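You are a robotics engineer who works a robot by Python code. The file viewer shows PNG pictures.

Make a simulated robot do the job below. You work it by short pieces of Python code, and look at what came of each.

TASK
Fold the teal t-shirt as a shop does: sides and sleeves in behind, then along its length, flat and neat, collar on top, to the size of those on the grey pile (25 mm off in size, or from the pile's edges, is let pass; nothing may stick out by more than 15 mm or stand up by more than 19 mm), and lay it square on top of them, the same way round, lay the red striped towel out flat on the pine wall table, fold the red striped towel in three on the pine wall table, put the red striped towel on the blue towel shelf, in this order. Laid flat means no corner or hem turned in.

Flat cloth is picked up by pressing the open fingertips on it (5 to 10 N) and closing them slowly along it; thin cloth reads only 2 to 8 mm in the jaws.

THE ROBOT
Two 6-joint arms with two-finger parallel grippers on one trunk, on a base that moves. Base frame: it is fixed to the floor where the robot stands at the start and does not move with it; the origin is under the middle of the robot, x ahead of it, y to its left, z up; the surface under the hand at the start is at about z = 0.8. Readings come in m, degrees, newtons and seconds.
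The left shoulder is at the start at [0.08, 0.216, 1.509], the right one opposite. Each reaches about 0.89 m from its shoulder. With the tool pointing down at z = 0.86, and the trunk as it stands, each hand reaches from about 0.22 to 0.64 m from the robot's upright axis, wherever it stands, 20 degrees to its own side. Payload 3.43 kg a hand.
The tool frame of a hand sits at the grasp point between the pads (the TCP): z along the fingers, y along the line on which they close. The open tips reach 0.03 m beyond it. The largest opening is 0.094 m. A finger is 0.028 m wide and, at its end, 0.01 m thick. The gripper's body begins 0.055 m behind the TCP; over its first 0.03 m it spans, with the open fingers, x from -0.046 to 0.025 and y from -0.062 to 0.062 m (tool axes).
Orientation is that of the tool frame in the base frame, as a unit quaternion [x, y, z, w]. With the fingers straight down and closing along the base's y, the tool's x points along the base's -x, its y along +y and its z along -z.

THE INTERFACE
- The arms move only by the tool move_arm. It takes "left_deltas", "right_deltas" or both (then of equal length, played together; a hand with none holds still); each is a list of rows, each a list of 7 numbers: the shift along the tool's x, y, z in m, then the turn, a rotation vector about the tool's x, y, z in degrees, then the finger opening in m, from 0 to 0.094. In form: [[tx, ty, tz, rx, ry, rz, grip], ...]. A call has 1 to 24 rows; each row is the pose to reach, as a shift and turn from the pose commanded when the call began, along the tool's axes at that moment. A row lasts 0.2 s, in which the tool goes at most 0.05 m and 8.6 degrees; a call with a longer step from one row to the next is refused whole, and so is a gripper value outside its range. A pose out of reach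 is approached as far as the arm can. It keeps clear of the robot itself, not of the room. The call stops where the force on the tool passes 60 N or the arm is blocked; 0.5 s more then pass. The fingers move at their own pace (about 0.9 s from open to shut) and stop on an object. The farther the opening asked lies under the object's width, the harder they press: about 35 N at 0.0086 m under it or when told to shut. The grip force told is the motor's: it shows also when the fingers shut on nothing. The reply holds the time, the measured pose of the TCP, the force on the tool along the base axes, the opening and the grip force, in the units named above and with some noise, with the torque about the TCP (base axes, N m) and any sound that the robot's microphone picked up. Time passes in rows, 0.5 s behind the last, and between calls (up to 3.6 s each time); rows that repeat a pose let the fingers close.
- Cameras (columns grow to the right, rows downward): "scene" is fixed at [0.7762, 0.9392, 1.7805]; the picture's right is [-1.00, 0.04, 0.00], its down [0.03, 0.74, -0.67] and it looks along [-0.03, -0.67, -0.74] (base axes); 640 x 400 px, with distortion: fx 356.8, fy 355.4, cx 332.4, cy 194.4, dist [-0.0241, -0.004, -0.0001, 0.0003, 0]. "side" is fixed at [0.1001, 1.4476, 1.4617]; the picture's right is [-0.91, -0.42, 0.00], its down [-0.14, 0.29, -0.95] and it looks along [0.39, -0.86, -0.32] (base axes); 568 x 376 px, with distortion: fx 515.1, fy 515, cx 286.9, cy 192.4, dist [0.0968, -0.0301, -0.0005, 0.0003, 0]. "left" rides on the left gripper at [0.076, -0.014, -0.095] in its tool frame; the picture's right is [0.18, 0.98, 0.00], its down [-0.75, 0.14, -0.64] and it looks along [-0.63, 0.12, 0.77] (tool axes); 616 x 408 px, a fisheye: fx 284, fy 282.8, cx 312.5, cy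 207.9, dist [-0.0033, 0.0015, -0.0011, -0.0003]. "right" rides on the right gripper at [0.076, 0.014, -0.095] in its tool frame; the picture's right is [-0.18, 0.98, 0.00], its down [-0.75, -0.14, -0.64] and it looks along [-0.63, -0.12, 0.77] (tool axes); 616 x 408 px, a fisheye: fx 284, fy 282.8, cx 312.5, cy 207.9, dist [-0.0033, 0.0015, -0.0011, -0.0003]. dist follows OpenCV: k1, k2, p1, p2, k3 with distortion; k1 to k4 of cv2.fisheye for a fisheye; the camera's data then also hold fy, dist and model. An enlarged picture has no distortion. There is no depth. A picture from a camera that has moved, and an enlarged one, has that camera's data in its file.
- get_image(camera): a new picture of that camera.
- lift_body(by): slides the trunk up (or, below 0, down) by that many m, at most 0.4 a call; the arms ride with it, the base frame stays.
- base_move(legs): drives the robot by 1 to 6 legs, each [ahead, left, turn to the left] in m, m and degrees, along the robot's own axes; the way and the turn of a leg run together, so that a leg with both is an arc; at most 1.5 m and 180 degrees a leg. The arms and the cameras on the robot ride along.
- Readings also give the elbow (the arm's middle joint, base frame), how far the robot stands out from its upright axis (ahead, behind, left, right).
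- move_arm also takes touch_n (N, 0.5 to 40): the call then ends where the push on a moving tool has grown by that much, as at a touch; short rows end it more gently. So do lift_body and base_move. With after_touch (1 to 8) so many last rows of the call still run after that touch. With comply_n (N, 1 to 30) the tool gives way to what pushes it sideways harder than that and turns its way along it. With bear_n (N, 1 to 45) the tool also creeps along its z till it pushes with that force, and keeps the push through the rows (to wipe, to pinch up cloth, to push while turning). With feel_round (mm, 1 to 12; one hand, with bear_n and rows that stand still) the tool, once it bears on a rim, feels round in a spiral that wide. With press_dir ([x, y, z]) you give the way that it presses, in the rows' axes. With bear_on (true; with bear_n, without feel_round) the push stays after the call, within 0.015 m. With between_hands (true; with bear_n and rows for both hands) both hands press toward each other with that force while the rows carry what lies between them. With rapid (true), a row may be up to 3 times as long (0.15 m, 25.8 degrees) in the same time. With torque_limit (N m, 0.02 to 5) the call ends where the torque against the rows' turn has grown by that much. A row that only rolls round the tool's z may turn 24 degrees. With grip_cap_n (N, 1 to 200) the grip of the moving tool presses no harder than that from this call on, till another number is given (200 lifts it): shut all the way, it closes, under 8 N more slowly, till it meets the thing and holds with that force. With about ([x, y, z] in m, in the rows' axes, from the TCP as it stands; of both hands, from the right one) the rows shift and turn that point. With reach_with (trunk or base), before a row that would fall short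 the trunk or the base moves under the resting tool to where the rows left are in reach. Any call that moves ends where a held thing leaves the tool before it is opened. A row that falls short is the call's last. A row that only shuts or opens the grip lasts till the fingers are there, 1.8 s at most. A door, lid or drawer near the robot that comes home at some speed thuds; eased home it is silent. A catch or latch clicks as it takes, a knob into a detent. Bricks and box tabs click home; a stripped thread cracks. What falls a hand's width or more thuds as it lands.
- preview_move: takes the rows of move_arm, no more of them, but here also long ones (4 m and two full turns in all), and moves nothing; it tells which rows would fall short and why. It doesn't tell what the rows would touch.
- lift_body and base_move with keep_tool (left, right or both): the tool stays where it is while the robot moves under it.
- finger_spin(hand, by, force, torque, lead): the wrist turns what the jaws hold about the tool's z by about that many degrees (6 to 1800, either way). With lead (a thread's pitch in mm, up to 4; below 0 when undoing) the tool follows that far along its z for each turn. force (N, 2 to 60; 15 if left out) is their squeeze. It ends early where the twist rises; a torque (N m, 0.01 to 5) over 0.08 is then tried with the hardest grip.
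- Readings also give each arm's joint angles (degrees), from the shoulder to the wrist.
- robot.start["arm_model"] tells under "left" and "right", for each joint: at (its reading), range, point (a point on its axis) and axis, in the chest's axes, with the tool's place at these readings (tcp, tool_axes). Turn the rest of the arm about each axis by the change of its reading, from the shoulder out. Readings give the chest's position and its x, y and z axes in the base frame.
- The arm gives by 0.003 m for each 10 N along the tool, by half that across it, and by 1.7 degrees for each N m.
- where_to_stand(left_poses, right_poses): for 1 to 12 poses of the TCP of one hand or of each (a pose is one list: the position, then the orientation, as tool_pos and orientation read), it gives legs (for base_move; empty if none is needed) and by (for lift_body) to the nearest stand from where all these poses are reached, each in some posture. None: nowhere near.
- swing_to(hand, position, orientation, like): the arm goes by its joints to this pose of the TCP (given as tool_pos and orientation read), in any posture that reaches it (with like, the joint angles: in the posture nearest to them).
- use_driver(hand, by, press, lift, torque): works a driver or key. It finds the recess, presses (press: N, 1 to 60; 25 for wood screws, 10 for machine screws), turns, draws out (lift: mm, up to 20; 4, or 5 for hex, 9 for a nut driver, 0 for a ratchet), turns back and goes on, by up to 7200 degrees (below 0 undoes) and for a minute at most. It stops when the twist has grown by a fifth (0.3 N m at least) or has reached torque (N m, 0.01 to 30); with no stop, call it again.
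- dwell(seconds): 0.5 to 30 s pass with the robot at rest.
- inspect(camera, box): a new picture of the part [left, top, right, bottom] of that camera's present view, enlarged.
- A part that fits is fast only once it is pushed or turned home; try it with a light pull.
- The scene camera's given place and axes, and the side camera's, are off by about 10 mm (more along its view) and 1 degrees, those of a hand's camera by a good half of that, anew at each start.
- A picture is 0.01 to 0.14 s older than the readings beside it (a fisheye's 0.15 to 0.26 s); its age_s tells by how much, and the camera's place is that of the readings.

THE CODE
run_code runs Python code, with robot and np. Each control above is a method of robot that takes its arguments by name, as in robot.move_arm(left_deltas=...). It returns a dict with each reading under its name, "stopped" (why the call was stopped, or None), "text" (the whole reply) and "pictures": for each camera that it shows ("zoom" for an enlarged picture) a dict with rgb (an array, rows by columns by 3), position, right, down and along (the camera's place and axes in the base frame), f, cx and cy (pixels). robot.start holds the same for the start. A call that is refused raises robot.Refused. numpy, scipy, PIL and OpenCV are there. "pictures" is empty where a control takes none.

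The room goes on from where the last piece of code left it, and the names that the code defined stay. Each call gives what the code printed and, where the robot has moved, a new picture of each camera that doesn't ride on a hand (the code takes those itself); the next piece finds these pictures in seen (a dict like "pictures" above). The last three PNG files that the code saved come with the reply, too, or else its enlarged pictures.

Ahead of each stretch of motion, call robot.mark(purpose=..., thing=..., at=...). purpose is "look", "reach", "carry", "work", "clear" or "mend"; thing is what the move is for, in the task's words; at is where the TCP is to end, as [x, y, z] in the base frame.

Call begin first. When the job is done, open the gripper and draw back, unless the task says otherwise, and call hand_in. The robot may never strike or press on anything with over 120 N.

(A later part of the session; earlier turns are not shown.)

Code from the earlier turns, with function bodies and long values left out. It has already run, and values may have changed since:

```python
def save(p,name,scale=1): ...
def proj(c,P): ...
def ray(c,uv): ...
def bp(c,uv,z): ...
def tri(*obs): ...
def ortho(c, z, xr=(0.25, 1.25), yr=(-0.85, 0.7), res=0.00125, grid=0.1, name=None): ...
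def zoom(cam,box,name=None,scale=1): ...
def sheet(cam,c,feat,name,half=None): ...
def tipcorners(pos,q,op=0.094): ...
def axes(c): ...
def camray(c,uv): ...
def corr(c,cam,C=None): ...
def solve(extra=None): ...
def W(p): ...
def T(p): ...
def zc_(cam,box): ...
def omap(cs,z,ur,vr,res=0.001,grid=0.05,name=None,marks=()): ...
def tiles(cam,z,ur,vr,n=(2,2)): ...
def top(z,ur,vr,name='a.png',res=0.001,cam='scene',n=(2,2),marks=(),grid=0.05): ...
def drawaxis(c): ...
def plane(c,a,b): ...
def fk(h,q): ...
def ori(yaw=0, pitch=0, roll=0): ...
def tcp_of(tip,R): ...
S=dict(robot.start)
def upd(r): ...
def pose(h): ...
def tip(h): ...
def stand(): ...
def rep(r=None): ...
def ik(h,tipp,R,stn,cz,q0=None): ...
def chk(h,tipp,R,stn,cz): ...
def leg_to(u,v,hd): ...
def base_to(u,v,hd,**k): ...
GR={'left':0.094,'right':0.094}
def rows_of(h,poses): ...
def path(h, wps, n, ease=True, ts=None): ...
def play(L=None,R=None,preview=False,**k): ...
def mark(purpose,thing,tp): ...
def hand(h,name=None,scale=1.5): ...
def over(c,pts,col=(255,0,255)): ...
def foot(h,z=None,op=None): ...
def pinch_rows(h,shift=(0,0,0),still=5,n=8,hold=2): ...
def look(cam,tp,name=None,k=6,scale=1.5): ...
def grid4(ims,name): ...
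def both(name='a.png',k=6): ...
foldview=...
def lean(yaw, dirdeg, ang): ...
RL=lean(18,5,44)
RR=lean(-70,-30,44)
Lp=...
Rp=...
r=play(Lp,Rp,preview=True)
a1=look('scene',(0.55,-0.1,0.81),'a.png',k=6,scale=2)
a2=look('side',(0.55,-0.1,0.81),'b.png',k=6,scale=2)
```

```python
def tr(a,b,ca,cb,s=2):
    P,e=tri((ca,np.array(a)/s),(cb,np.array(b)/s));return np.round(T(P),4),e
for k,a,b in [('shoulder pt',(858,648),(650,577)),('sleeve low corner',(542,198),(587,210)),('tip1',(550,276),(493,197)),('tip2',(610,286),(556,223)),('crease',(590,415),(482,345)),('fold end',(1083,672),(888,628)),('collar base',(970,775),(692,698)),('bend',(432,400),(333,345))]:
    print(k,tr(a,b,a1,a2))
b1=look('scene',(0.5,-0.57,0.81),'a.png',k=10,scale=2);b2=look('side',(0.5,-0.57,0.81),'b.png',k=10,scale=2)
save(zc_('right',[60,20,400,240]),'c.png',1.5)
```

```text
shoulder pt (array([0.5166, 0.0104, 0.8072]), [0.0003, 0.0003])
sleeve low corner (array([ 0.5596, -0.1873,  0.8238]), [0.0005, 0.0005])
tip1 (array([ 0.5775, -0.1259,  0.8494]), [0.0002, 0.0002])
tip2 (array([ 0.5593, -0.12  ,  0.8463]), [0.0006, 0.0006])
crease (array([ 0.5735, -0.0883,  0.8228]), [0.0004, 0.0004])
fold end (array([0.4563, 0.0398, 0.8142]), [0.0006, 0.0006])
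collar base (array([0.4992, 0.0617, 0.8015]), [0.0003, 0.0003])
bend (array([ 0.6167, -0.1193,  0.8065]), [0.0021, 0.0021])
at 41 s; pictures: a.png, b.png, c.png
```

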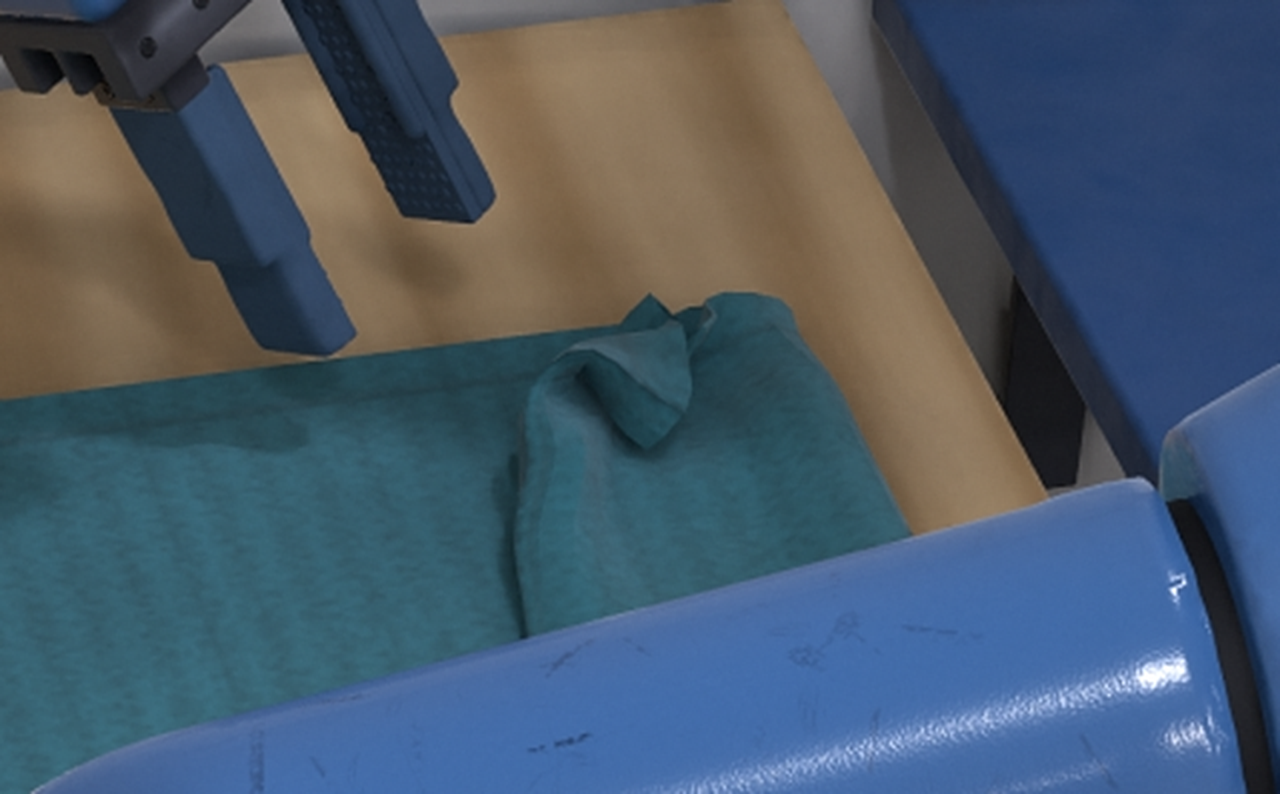

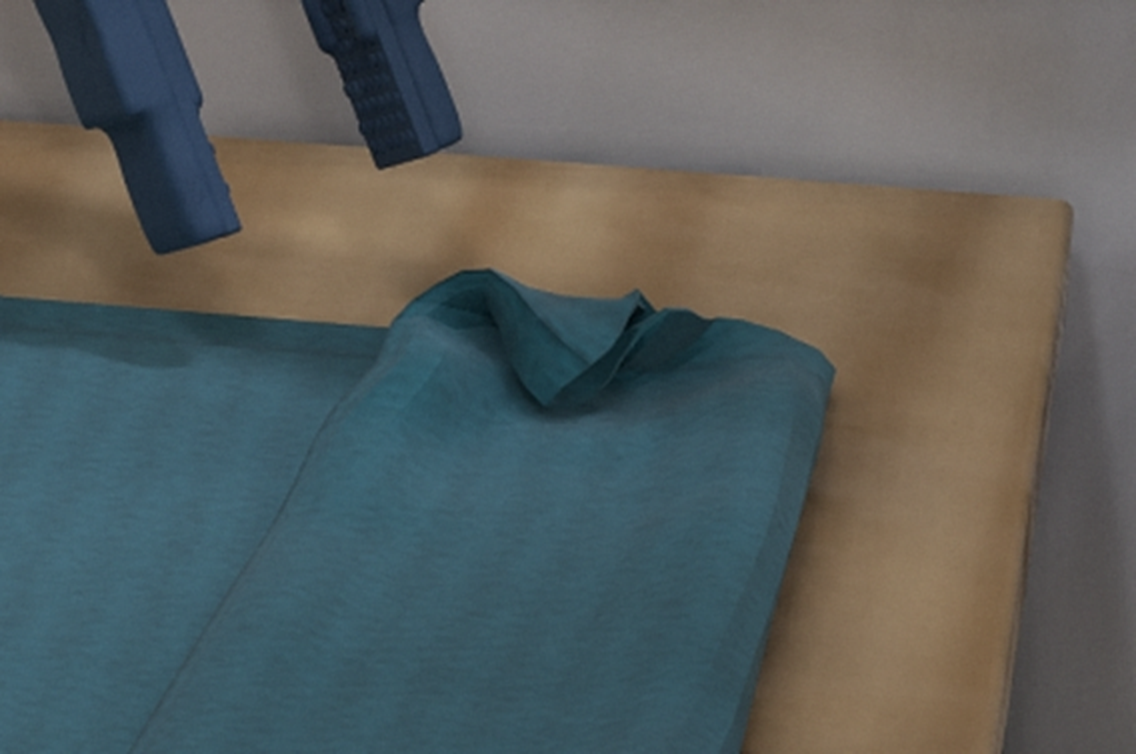

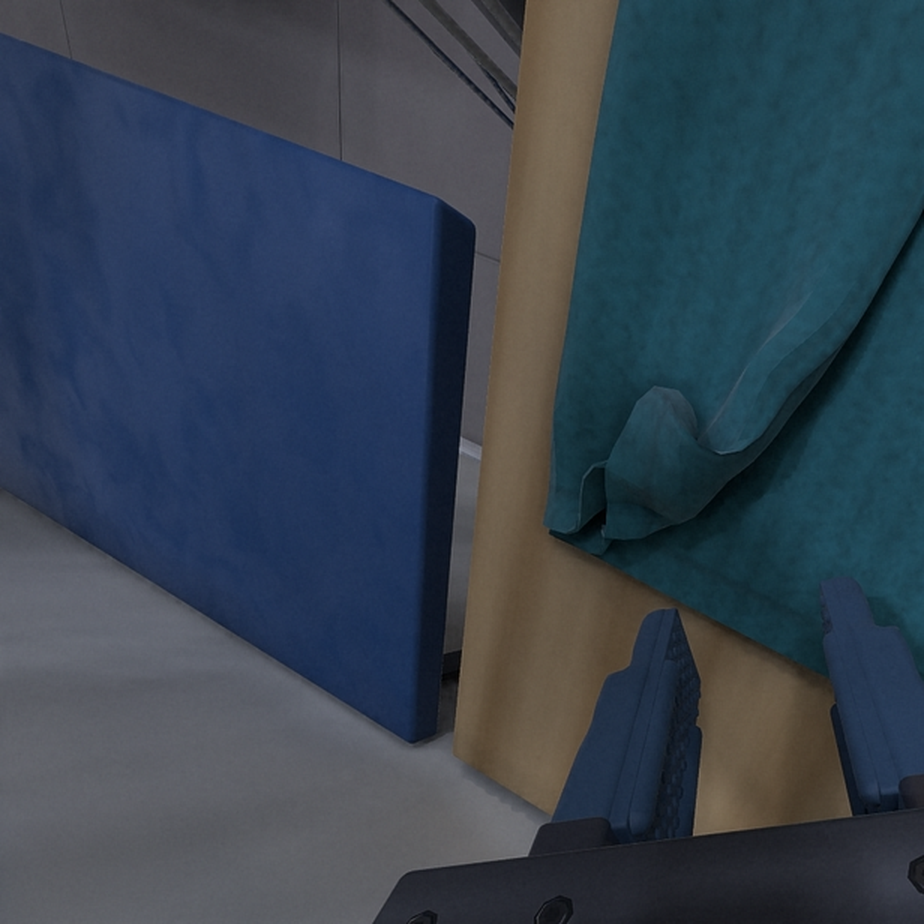

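```python
for k,a,b in [('ridge low',(648,447),(546,407)),('top',(570,348),(480,270)),('corner',(652,294),(638,290)),('fold end',(790,305),(830,362))]:
    print(k,tr(a,b,b1,b2))
mark('mend','teal t-shirt',(0.72,-0.10,0.815))
RL=lean(0,0,20);RR=lean(-55,-50,20)
ts=[0.22,0.55,0.8,1]
Lp=path('left',[((0.645,-0.10,0.875),RL,0.035),((0.56,-0.105,0.882),RL,0.035),((0.52,-0.106,0.855),RL,0.035),((0.522,-0.106,0.819),RL,0.035)],10,ts=ts)
Rp=path('right',[((0.54,-0.585,0.862),RR,0.012),((0.495,-0.535,0.868),RR,0.012),((0.474,-0.508,0.846),RR,0.012),((0.476,-0.510,0.819),RR,0.012)],10,ts=ts)
r=play(Lp,Rp,preview=True)
if 'every row' in r['text']:
    play(Lp,Rp)
    Lp=path('left',[((0.58,-0.105,0.816),RL,0.035),((0.715,-0.098,0.815),RL,0.035)],14)
    Rp=path('right',[((0.50,-0.542,0.816),RR,0.012),((0.572,-0.632,0.814),RR,0.012)],14)
    play(Lp,Rp)
    look('side',(0.5,-0.15,0.84),'a.png',k=3.5,scale=2);both('c.png')
```

```text
ridge low (array([ 0.5045, -0.5544,  0.8117]), [0.0006, 0.0006])
top (array([ 0.5206, -0.5672,  0.8339]), [0.0004, 0.0004])
corner (array([ 0.4913, -0.6002,  0.8223]), [0.0003, 0.0003])
fold end (array([ 0.4531, -0.6099,  0.8073]), [0.0005, 0.0005])
every row is in reach
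left tip [ 0.5211 -0.1055  0.8192] z [-0.35 -0.   -0.94] open 0.0353 gf 0.1 F [-0.2, 0.4, 3.4] q [-0.4, -7.7, 0.0, 91.8, 3.0, -104.1, 8.7]
right tip [ 0.4759 -0.5103  0.8189] z [-0.22  0.27 -0.94] open 0.0118 gf 0.1 F [-0.1, 1.2, 1.1] q [8.6, -8.8, 0.0, 92.8, 11.2, -100.6, 38.7]
stand [ 0.196 -0.264 -7.8  ] chest z 1.4735 t 43.8
left tip [ 0.7155 -0.0985  0.8164] z [-0.34 -0.   -0.94] open 0.0353 gf 0.1 F [-0.2, 2.3, 2.1] q [3.8, 27.2, 0.0, 45.4, 1.6, -92.3, 4.1]
right tip [ 0.5722 -0.6324  0.8137] z [-0.23  0.26 -0.94] open 0.0118 gf 0.1 F [-1.8, 1.4, 1.7] q [20.3, 14.5, 0.0, 64.4, 7.0, -97.8, 26.4]
stand [ 0.196 -0.264 -7.8  ] chest z 1.4735 t 47.0
at 47 s; pictures: scene, side, a.png, c.png
```

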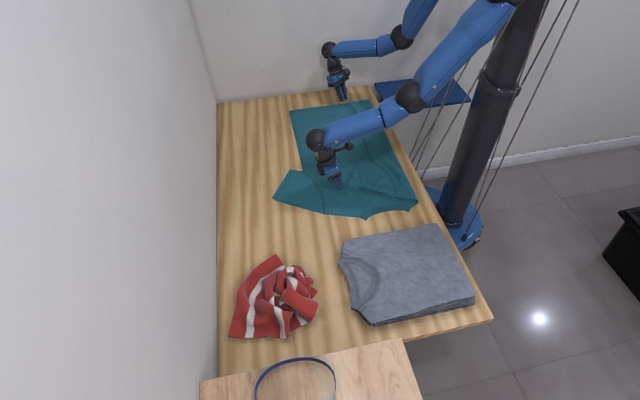

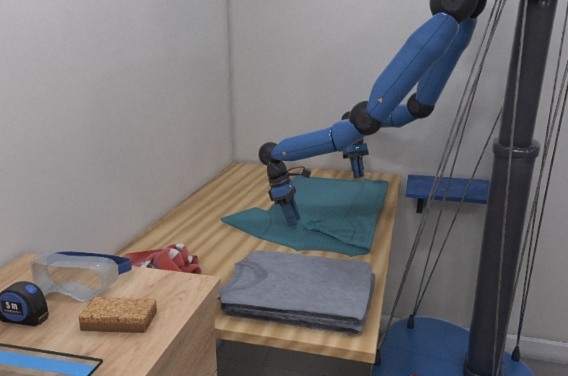

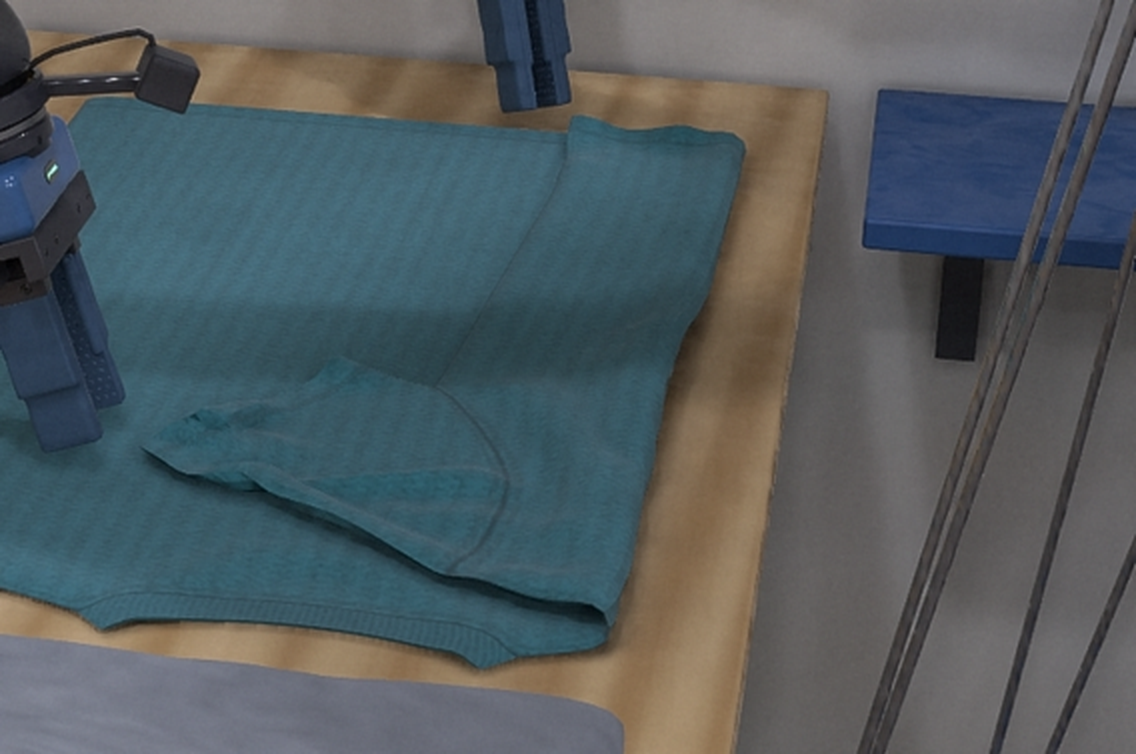

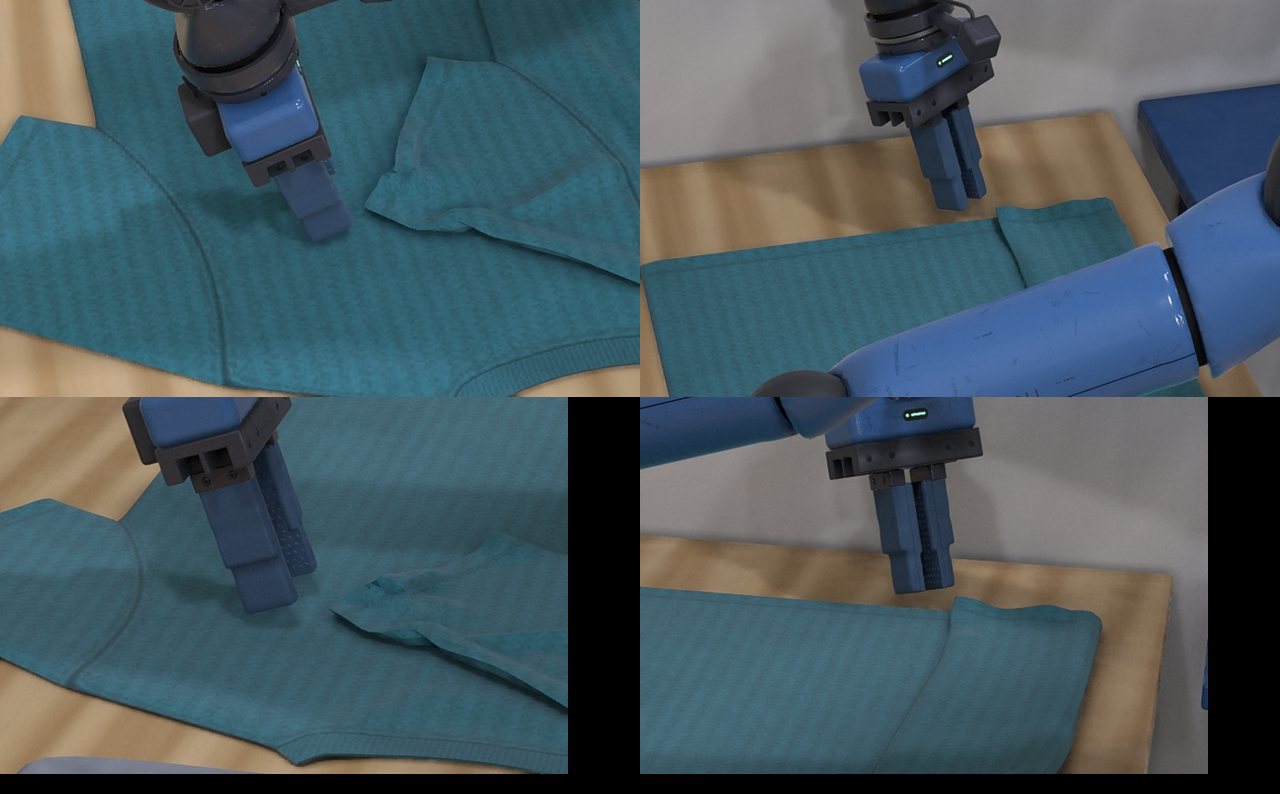

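```python
for cz in (1.33,1.30):
    chk('left',(0.938,-0.107,0.8),ori(0,5),stand(),cz);chk('right',(0.825,-0.585,0.8),ori(0,0),stand(),cz)
    chk('left',(0.60,-0.107,0.83),lean(-18,175,38),stand(),cz);chk('right',(0.695,-0.57,0.826),lean(70,-150,38),stand(),cz)
    chk('left',(0.76,-0.107,0.94),ori(0,15),stand(),cz)
mark('reach','teal t-shirt',(0.938,-0.107,0.80))
Lp=path('left',[((0.76,-0.10,0.90),ori(0,-5),0.042),((0.925,-0.107,1.01),ori(0,4),0.042)],12)
Rp=path('right',[((0.63,-0.62,0.90),lean(-35,-50,10),0.03),((0.822,-0.585,1.01),ori(0,0),0.04)],12)
r=play(Lp,Rp,preview=True)
```

```text
left [ 0.938 -0.107  0.8  ] err 0.0 [  4  55  19   0 -69   4] elbow [ 0.62 -0.08  1.15]
right [ 0.825 -0.585  0.8  ] err 0.0 [  2  43  44   0 -87  -9] elbow [ 0.51 -0.53  1.09]
left [ 0.6   -0.107  0.83 ] err 0.0 [ -5 -33 131  -5 -61  -5] elbow [ 0.14 -0.03  1.  ]
right [ 0.695 -0.57   0.826] err 0.0 [ 18   1 104  31 -82 -94] elbow [ 0.28 -0.51  0.97]
left [ 0.76  -0.107  0.94 ] err 0.8 [   1   15  115   -2 -115    6] elbow [ 0.43 -0.08  0.99]
left [ 0.938 -0.107  0.8  ] err 0.0 [  4  50  35   0 -80   4] elbow [ 0.6  -0.08  1.1 ]
right [ 0.825 -0.585  0.8  ] err 0.0 [  2  42  52   0 -93  -9] elbow [ 0.51 -0.53  1.05]
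left [ 0.6   -0.107  0.83 ] err 0.0 [ -5 -32 136  -5 -66  -5] elbow [ 0.15 -0.03  0.97]
right [ 0.695 -0.57   0.826] err 0.0 [ 18   2 108  31 -86 -91] elbow [ 0.29 -0.51  0.94]
left [ 0.76  -0.107  0.94 ] err 16.5 [   1   16  118   -2 -115    5] elbow [ 0.44 -0.08  0.96]
every row is in reach
at 47 s; pictures: scene, side
```

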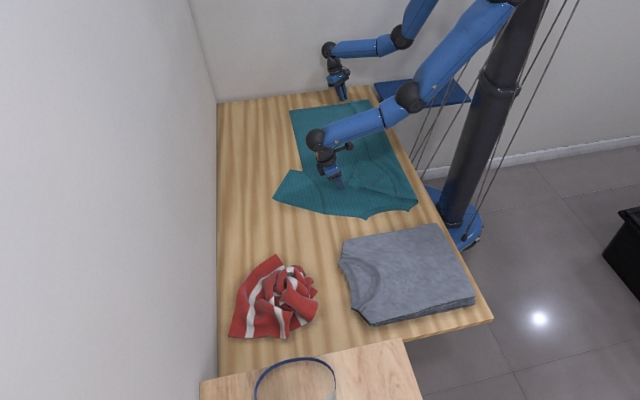

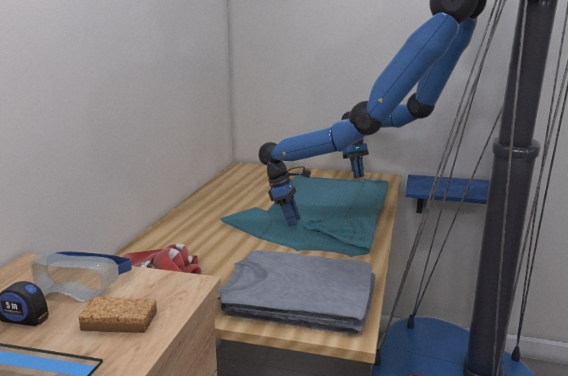

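```python
play(Lp,Rp)
m=top(0.805,(0.38,1.05),(-0.75,0.15),'a.png',n=(2,2),res=0.0008)
r=upd(robot.lift_body(by=-0.155));rep(r)
cl=hand('left');cr=hand('right')
omap(cl,0.802,(0.78,1.05),(-0.27,0.05),0.0005,0.05,'b.png',foot('left',0.802))
omap(cr,0.802,(0.68,0.95),(-0.75,-0.43),0.0005,0.05,'c.png',foot('right',0.802));
```

```text
left tip [ 0.9248 -0.1071  1.0098] z [ 0.07 -0.   -1.  ] open 0.0422 gf 0.1 F [0.6, 1.6, 2.2] q [3.7, 45.9, 0.0, 50.2, -0.3, -92.3, 4.1]
right tip [ 0.8211 -0.5839  1.0109] z [-0.  0. -1.] open 0.0395 gf 0.0 F [-0.3, -0.3, -1.0] q [1.4, 40.8, 0.0, 59.9, 0.0, -100.8, -9.5]
stand [ 0.196 -0.264 -7.8  ] chest z 1.4735 t 49.9
left tip [ 0.9251 -0.107   0.855 ] z [ 0.07 -0.   -1.  ] open 0.0422 gf 0.1 F [-1.0, 1.1, 2.0] q [3.7, 45.9, 0.0, 50.1, -0.3, -92.2, 4.1]
right tip [ 0.8213 -0.5841  0.8565] z [ 0.  0. -1.] open 0.0395 gf 0.0 F [-0.5, 0.4, 0.5] q [1.4, 40.8, 0.0, 60.0, 0.0, -100.8, -9.4]
stand [ 0.196 -0.264 -7.8  ] chest z 1.3185 t 52.3
at 52 s; pictures: scene, side, a.png, b.png, c.png
```

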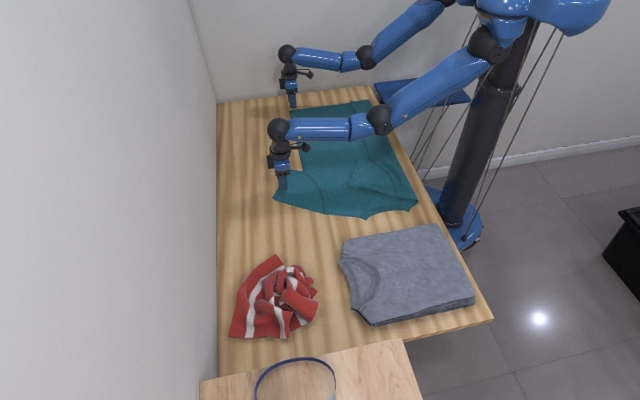

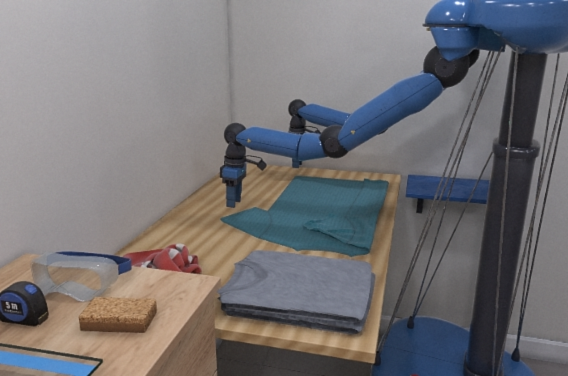

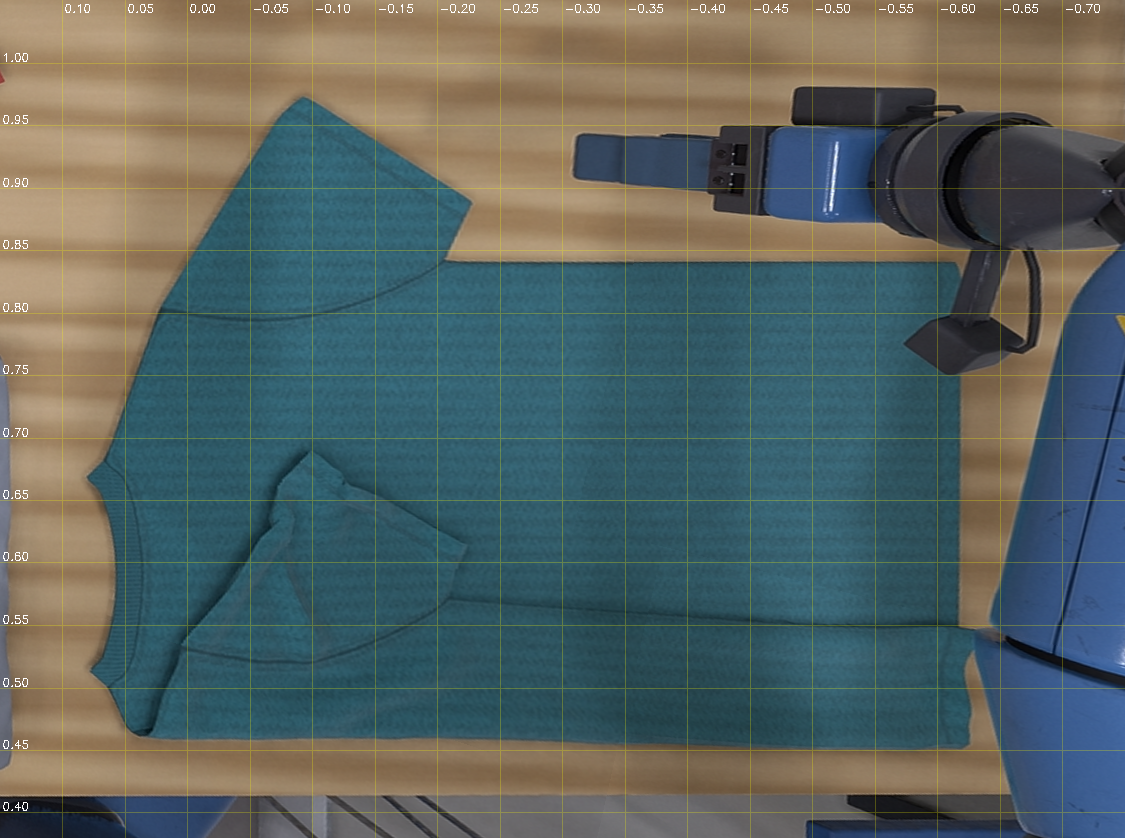

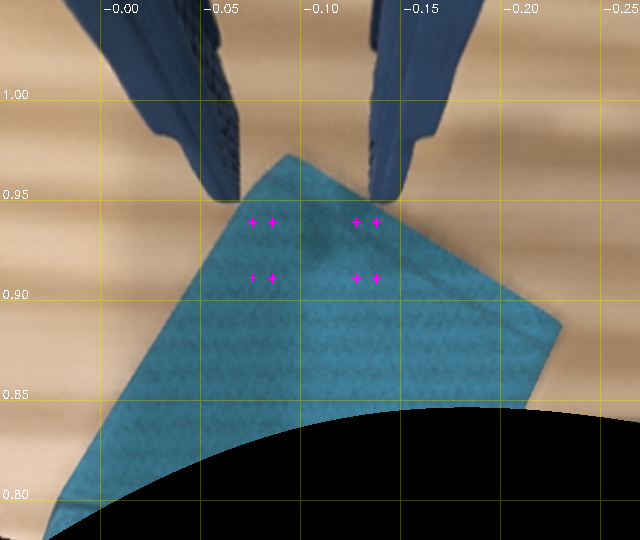

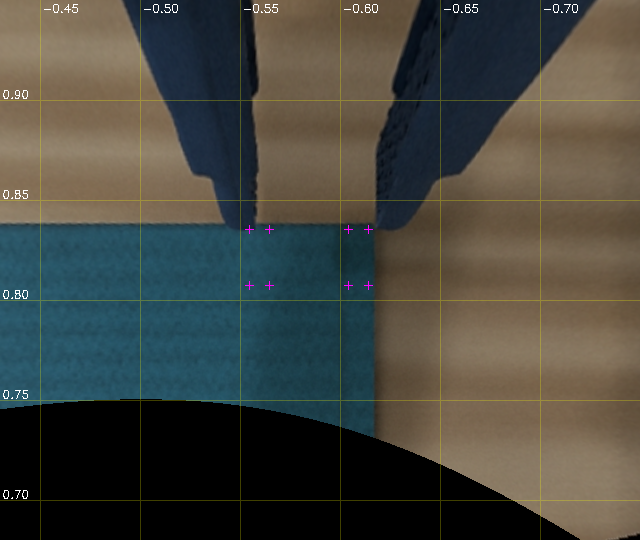

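```python
play(path('left',[((0.940,-0.107,0.809),ori(0,2),0.04)],5),path('right',[((0.825,-0.585,0.808),ori(),0.04)],5))
r=play(pinch_rows('left',(0,0,0),still=4),pinch_rows('right',(0,0.014,0),still=4),bear_n=7)
both('c.png');m=top(0.805,(0.38,1.05),(-0.75,0.15),'a.png',n=(2,2),res=0.0008)
```

```text
left tip [ 0.9395 -0.1073  0.8085] z [ 0.04 -0.   -1.  ] open 0.0393 gf 0.1 F [0.5, 0.8, 1.6] q [3.9, 60.2, 0.0, 12.8, 0.0, -70.6, 3.9]
right tip [ 0.8251 -0.5846  0.8079] z [ 0.  0. -1.] open 0.0395 gf 0.0 F [-0.2, -0.7, 1.2] q [1.4, 41.8, 0.0, 49.2, 0.0, -91.1, -9.4]
stand [ 0.196 -0.264 -7.8  ] chest z 1.3195 t 53.8
left tip [ 0.939  -0.1072  0.807 ] z [ 0.04 -0.   -1.  ] open 0.0393 gf 0.1 F [1.2, 0.6, 1.5] q [3.9, 60.0, 0.0, 13.0, 0.0, -70.6, 3.9]
right tip [ 0.8248 -0.5855  0.8042] z [ 0.  0. -1.] open 0.0395 gf 0.0 F [0.4, 0.1, 0.9] q [1.5, 41.9, 0.0, 48.5, 0.0, -90.4, -9.5]
stand [ 0.196 -0.264 -7.8  ] chest z 1.3195 t 54.7
at 55 s; pictures: scene, side, c.png, a.png
```

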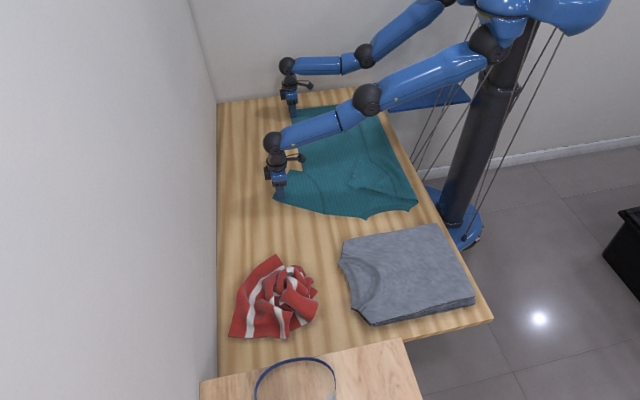

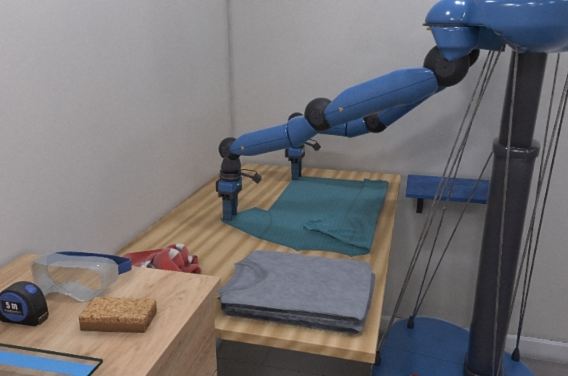

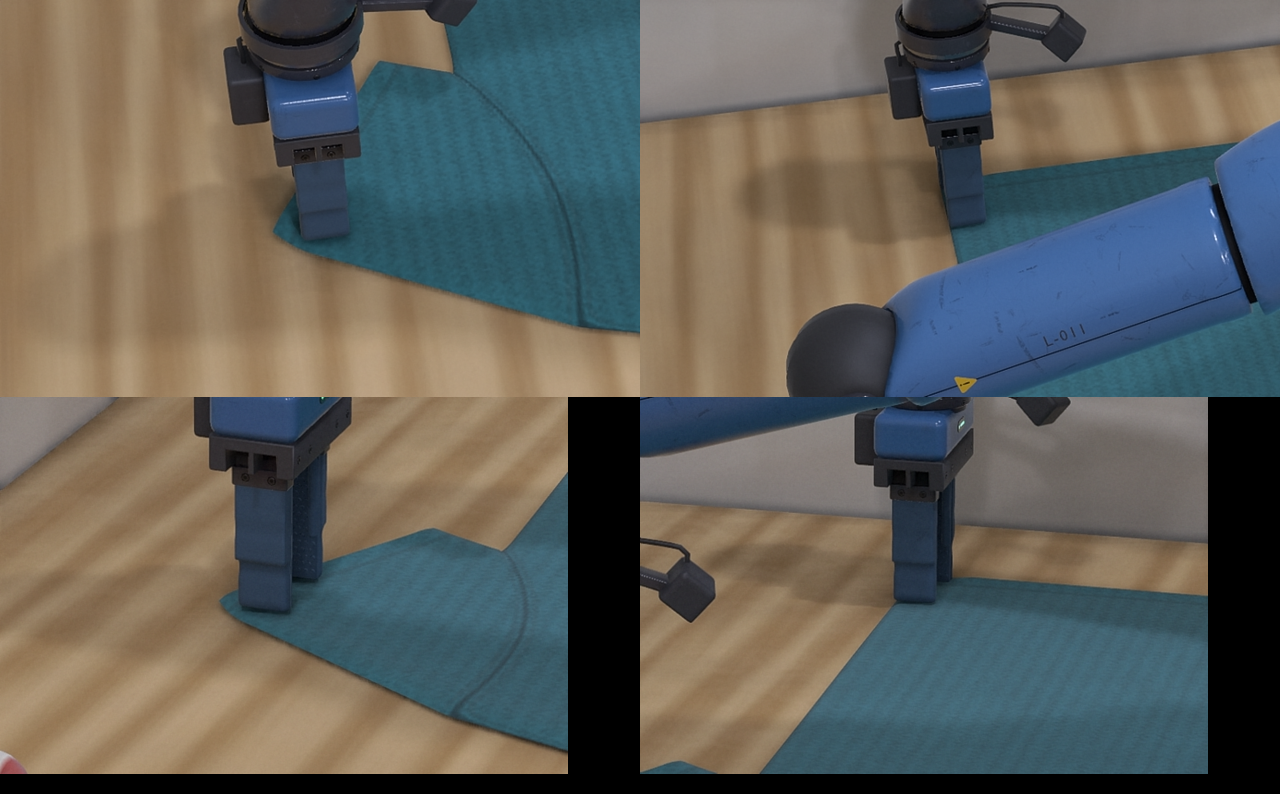

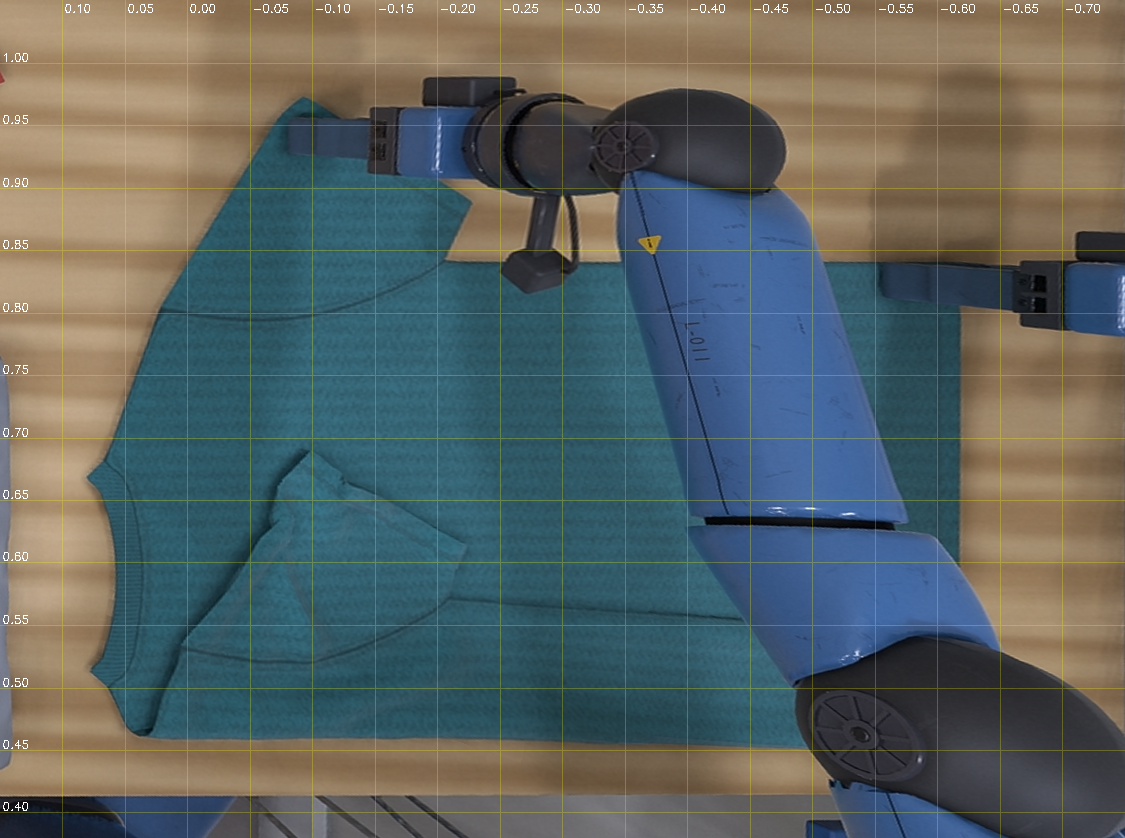

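```python
print(S['text'][:400])
GR['left']=GR['right']=0.04
play(path('left',[((0.940,-0.107,0.809),ori(0,8),0.04)],3),None)
r=play(pinch_rows('left',(0,0,0),still=4),pinch_rows('right',(0,0.014,0),still=4),bear_n=7)
both('c.png');m=top(0.805,(0.38,1.05),(-0.75,0.15),'a.png',n=(2,2),res=0.0008)
```

```text
clock: 54.7
left_tool_pos: [0.9416, 0.0656, 0.837]
left_orientation: [-0.09, 0.996, 0.0, 0.021]
left_force: [1.2, 0.6, 1.5]
left_torque: [-0.02, 0.2, -0.19]
left_opening: 0.0393
left_finger_force: 0.1
left_joint angles: [3.9, 60.0, 0.0, 13.0, 0.0, -70.6, 3.9]
left_elbow: [0.642, 0.032, 1.171]
left hand out of reach, approached as far as the arm can: row 2 (row 2: the arm is stretched; short by 0.0
left tip [ 0.9405 -0.1071  0.8089] z [ 0.14 -0.   -0.99] open 0.0393 gf 0.0 F [1.2, 1.2, 1.6] q [3.7, 46.8, 0.0, 39.7, -0.6, -78.7, 4.6]
right tip [ 0.825  -0.5856  0.8042] z [ 0.  0. -1.] open 0.0395 gf 0.0 F [0.3, 0.1, 1.1] q [1.5, 41.9, 0.0, 48.5, 0.0, -90.4, -9.5]
stand [ 0.196 -0.264 -7.8  ] chest z 1.3189 t 55.7
left tip [ 0.9411 -0.1075  0.8042] z [ 0.14  0.   -0.99] open 0.0032 gf 35.4 F [-0.4, 0.6, 8.1] q [3.7, 47.8, 0.0, 36.8, -0.6, -76.6, 4.6]
right tip [ 0.8253 -0.5724  0.8025] z [ 0.01 -0.01 -1.  ] open 0.0057 gf 5.5 F [0.5, -2.7, 6.6] q [0.0, 41.3, 0.0, 49.1, -0.4, -90.0, -7.9]
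stand [ 0.196 -0.264 -7.8  ] chest z 1.319 t 58.7
at 59 s; pictures: scene, side, c.png, a.png
```

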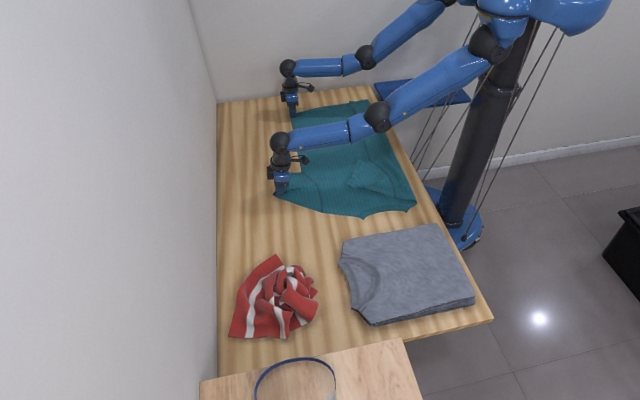

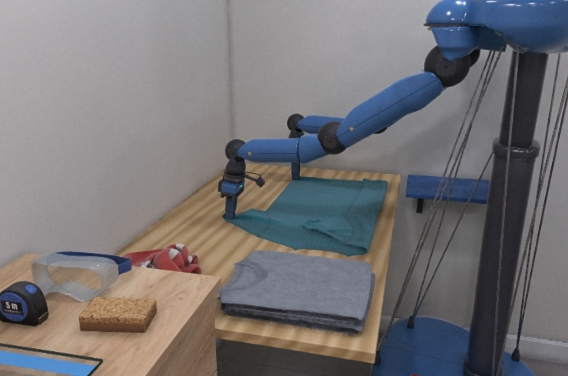

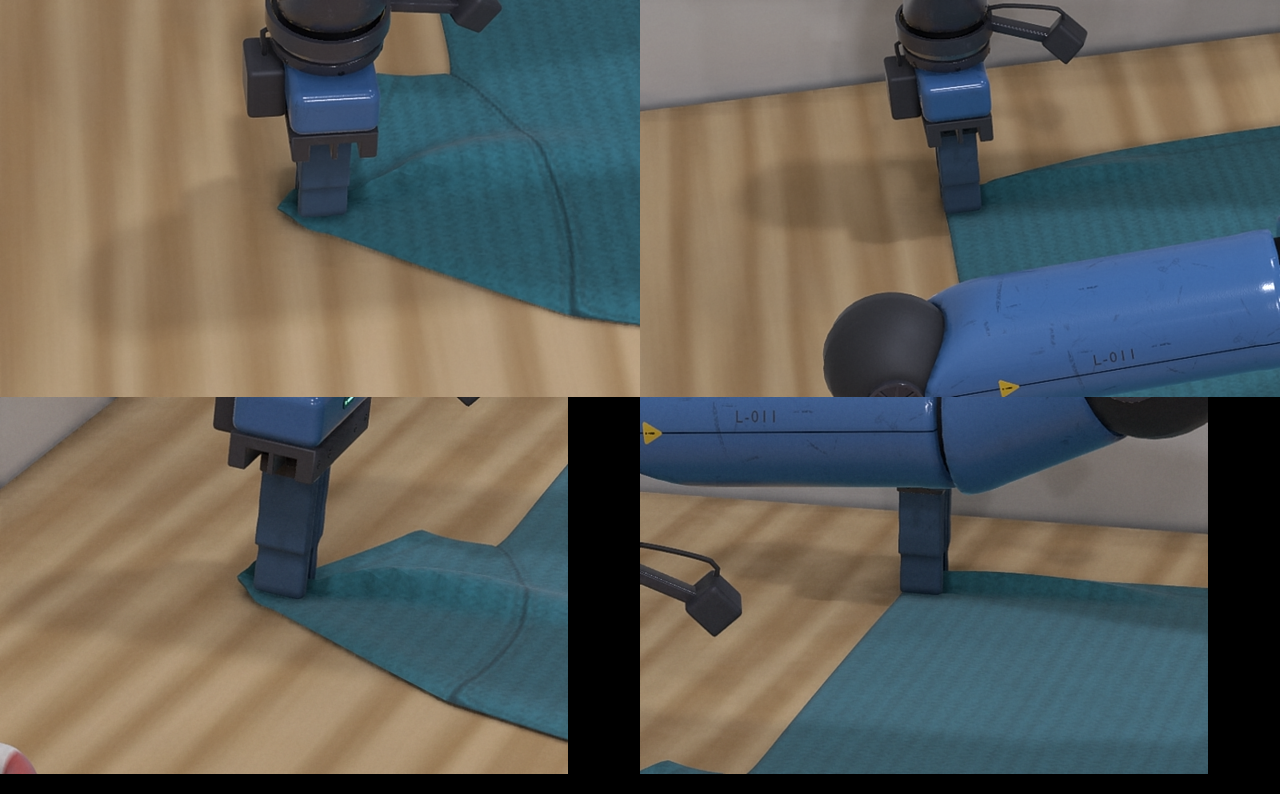

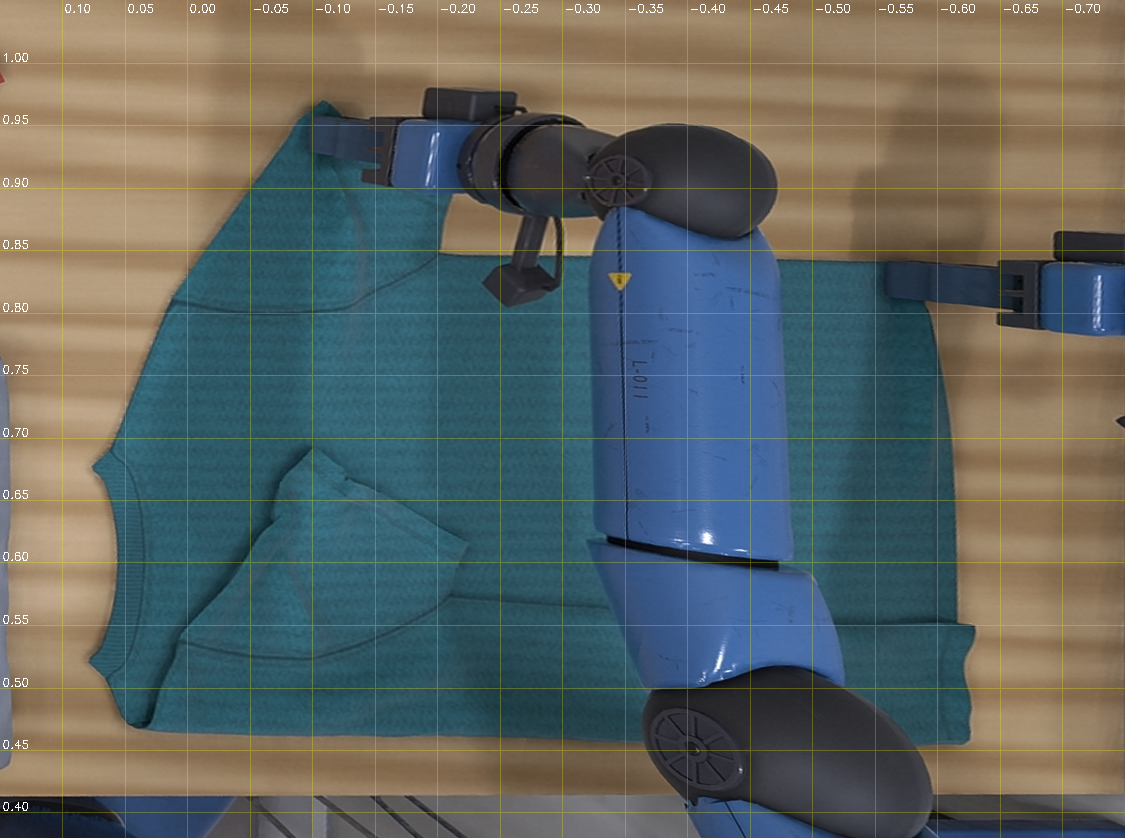

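```python
mark('work','teal t-shirt',(0.59,-0.107,0.83))
ts=[0.17,0.33,0.49,0.67,0.82,1]
Lw=[((0.888,-0.107,0.90),ori(0,12),0),((0.825,-0.107,0.948),ori(0,19),0),((0.755,-0.107,0.948),ori(0,23),0),((0.68,-0.107,0.90),ori(0,27),0),((0.635,-0.107,0.86),lean(-8,178,32),0),((0.592,-0.107,0.831),lean(-18,175,38),0)]
Rw=[((0.802,-0.572,0.841),ori(0,5),0),((0.778,-0.572,0.853),ori(0,11),0),((0.753,-0.572,0.853),lean(5,180,18),0),((0.727,-0.571,0.842),lean(22,-170,26),0),((0.707,-0.570,0.834),lean(43,-160,32),0),((0.685,-0.569,0.826),lean(65,-150,38),0)]
Lp=path('left',Lw,24,ts=ts);Rp=path('right',Rw,24,ts=ts)
r=play(Lp,Rp,preview=True)
if 'every row' in r['text']:
    play(Lp,Rp)
    look('side',(0.62,-0.15,0.84),'b.png',k=3.5,scale=2);both('c.png');m=top(0.805,(0.38,1.05),(-0.75,0.15),'a.png',n=(2,2),res=0.0008)
```

```text
every row is in reach
left tip [ 0.5921 -0.1065  0.8293] z [ 0.61 -0.05 -0.79] open 0.0032 gf 35.2 F [3.0, 0.3, 1.1] q [-5.0, -34.1, 0.0, 133.8, -5.7, -62.2, -4.1]
right tip [ 0.6843 -0.5678  0.8222] z [ 0.53  0.31 -0.79] open 0.0053 gf 4.7 F [3.6, 1.3, 1.6] q [17.8, -0.5, 0.0, 106.5, 30.9, -83.5, -88.2]
stand [ 0.196 -0.264 -7.8  ] chest z 1.3188 t 64.2
at 64 s; pictures: scene, side, b.png, c.png, a.png
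```

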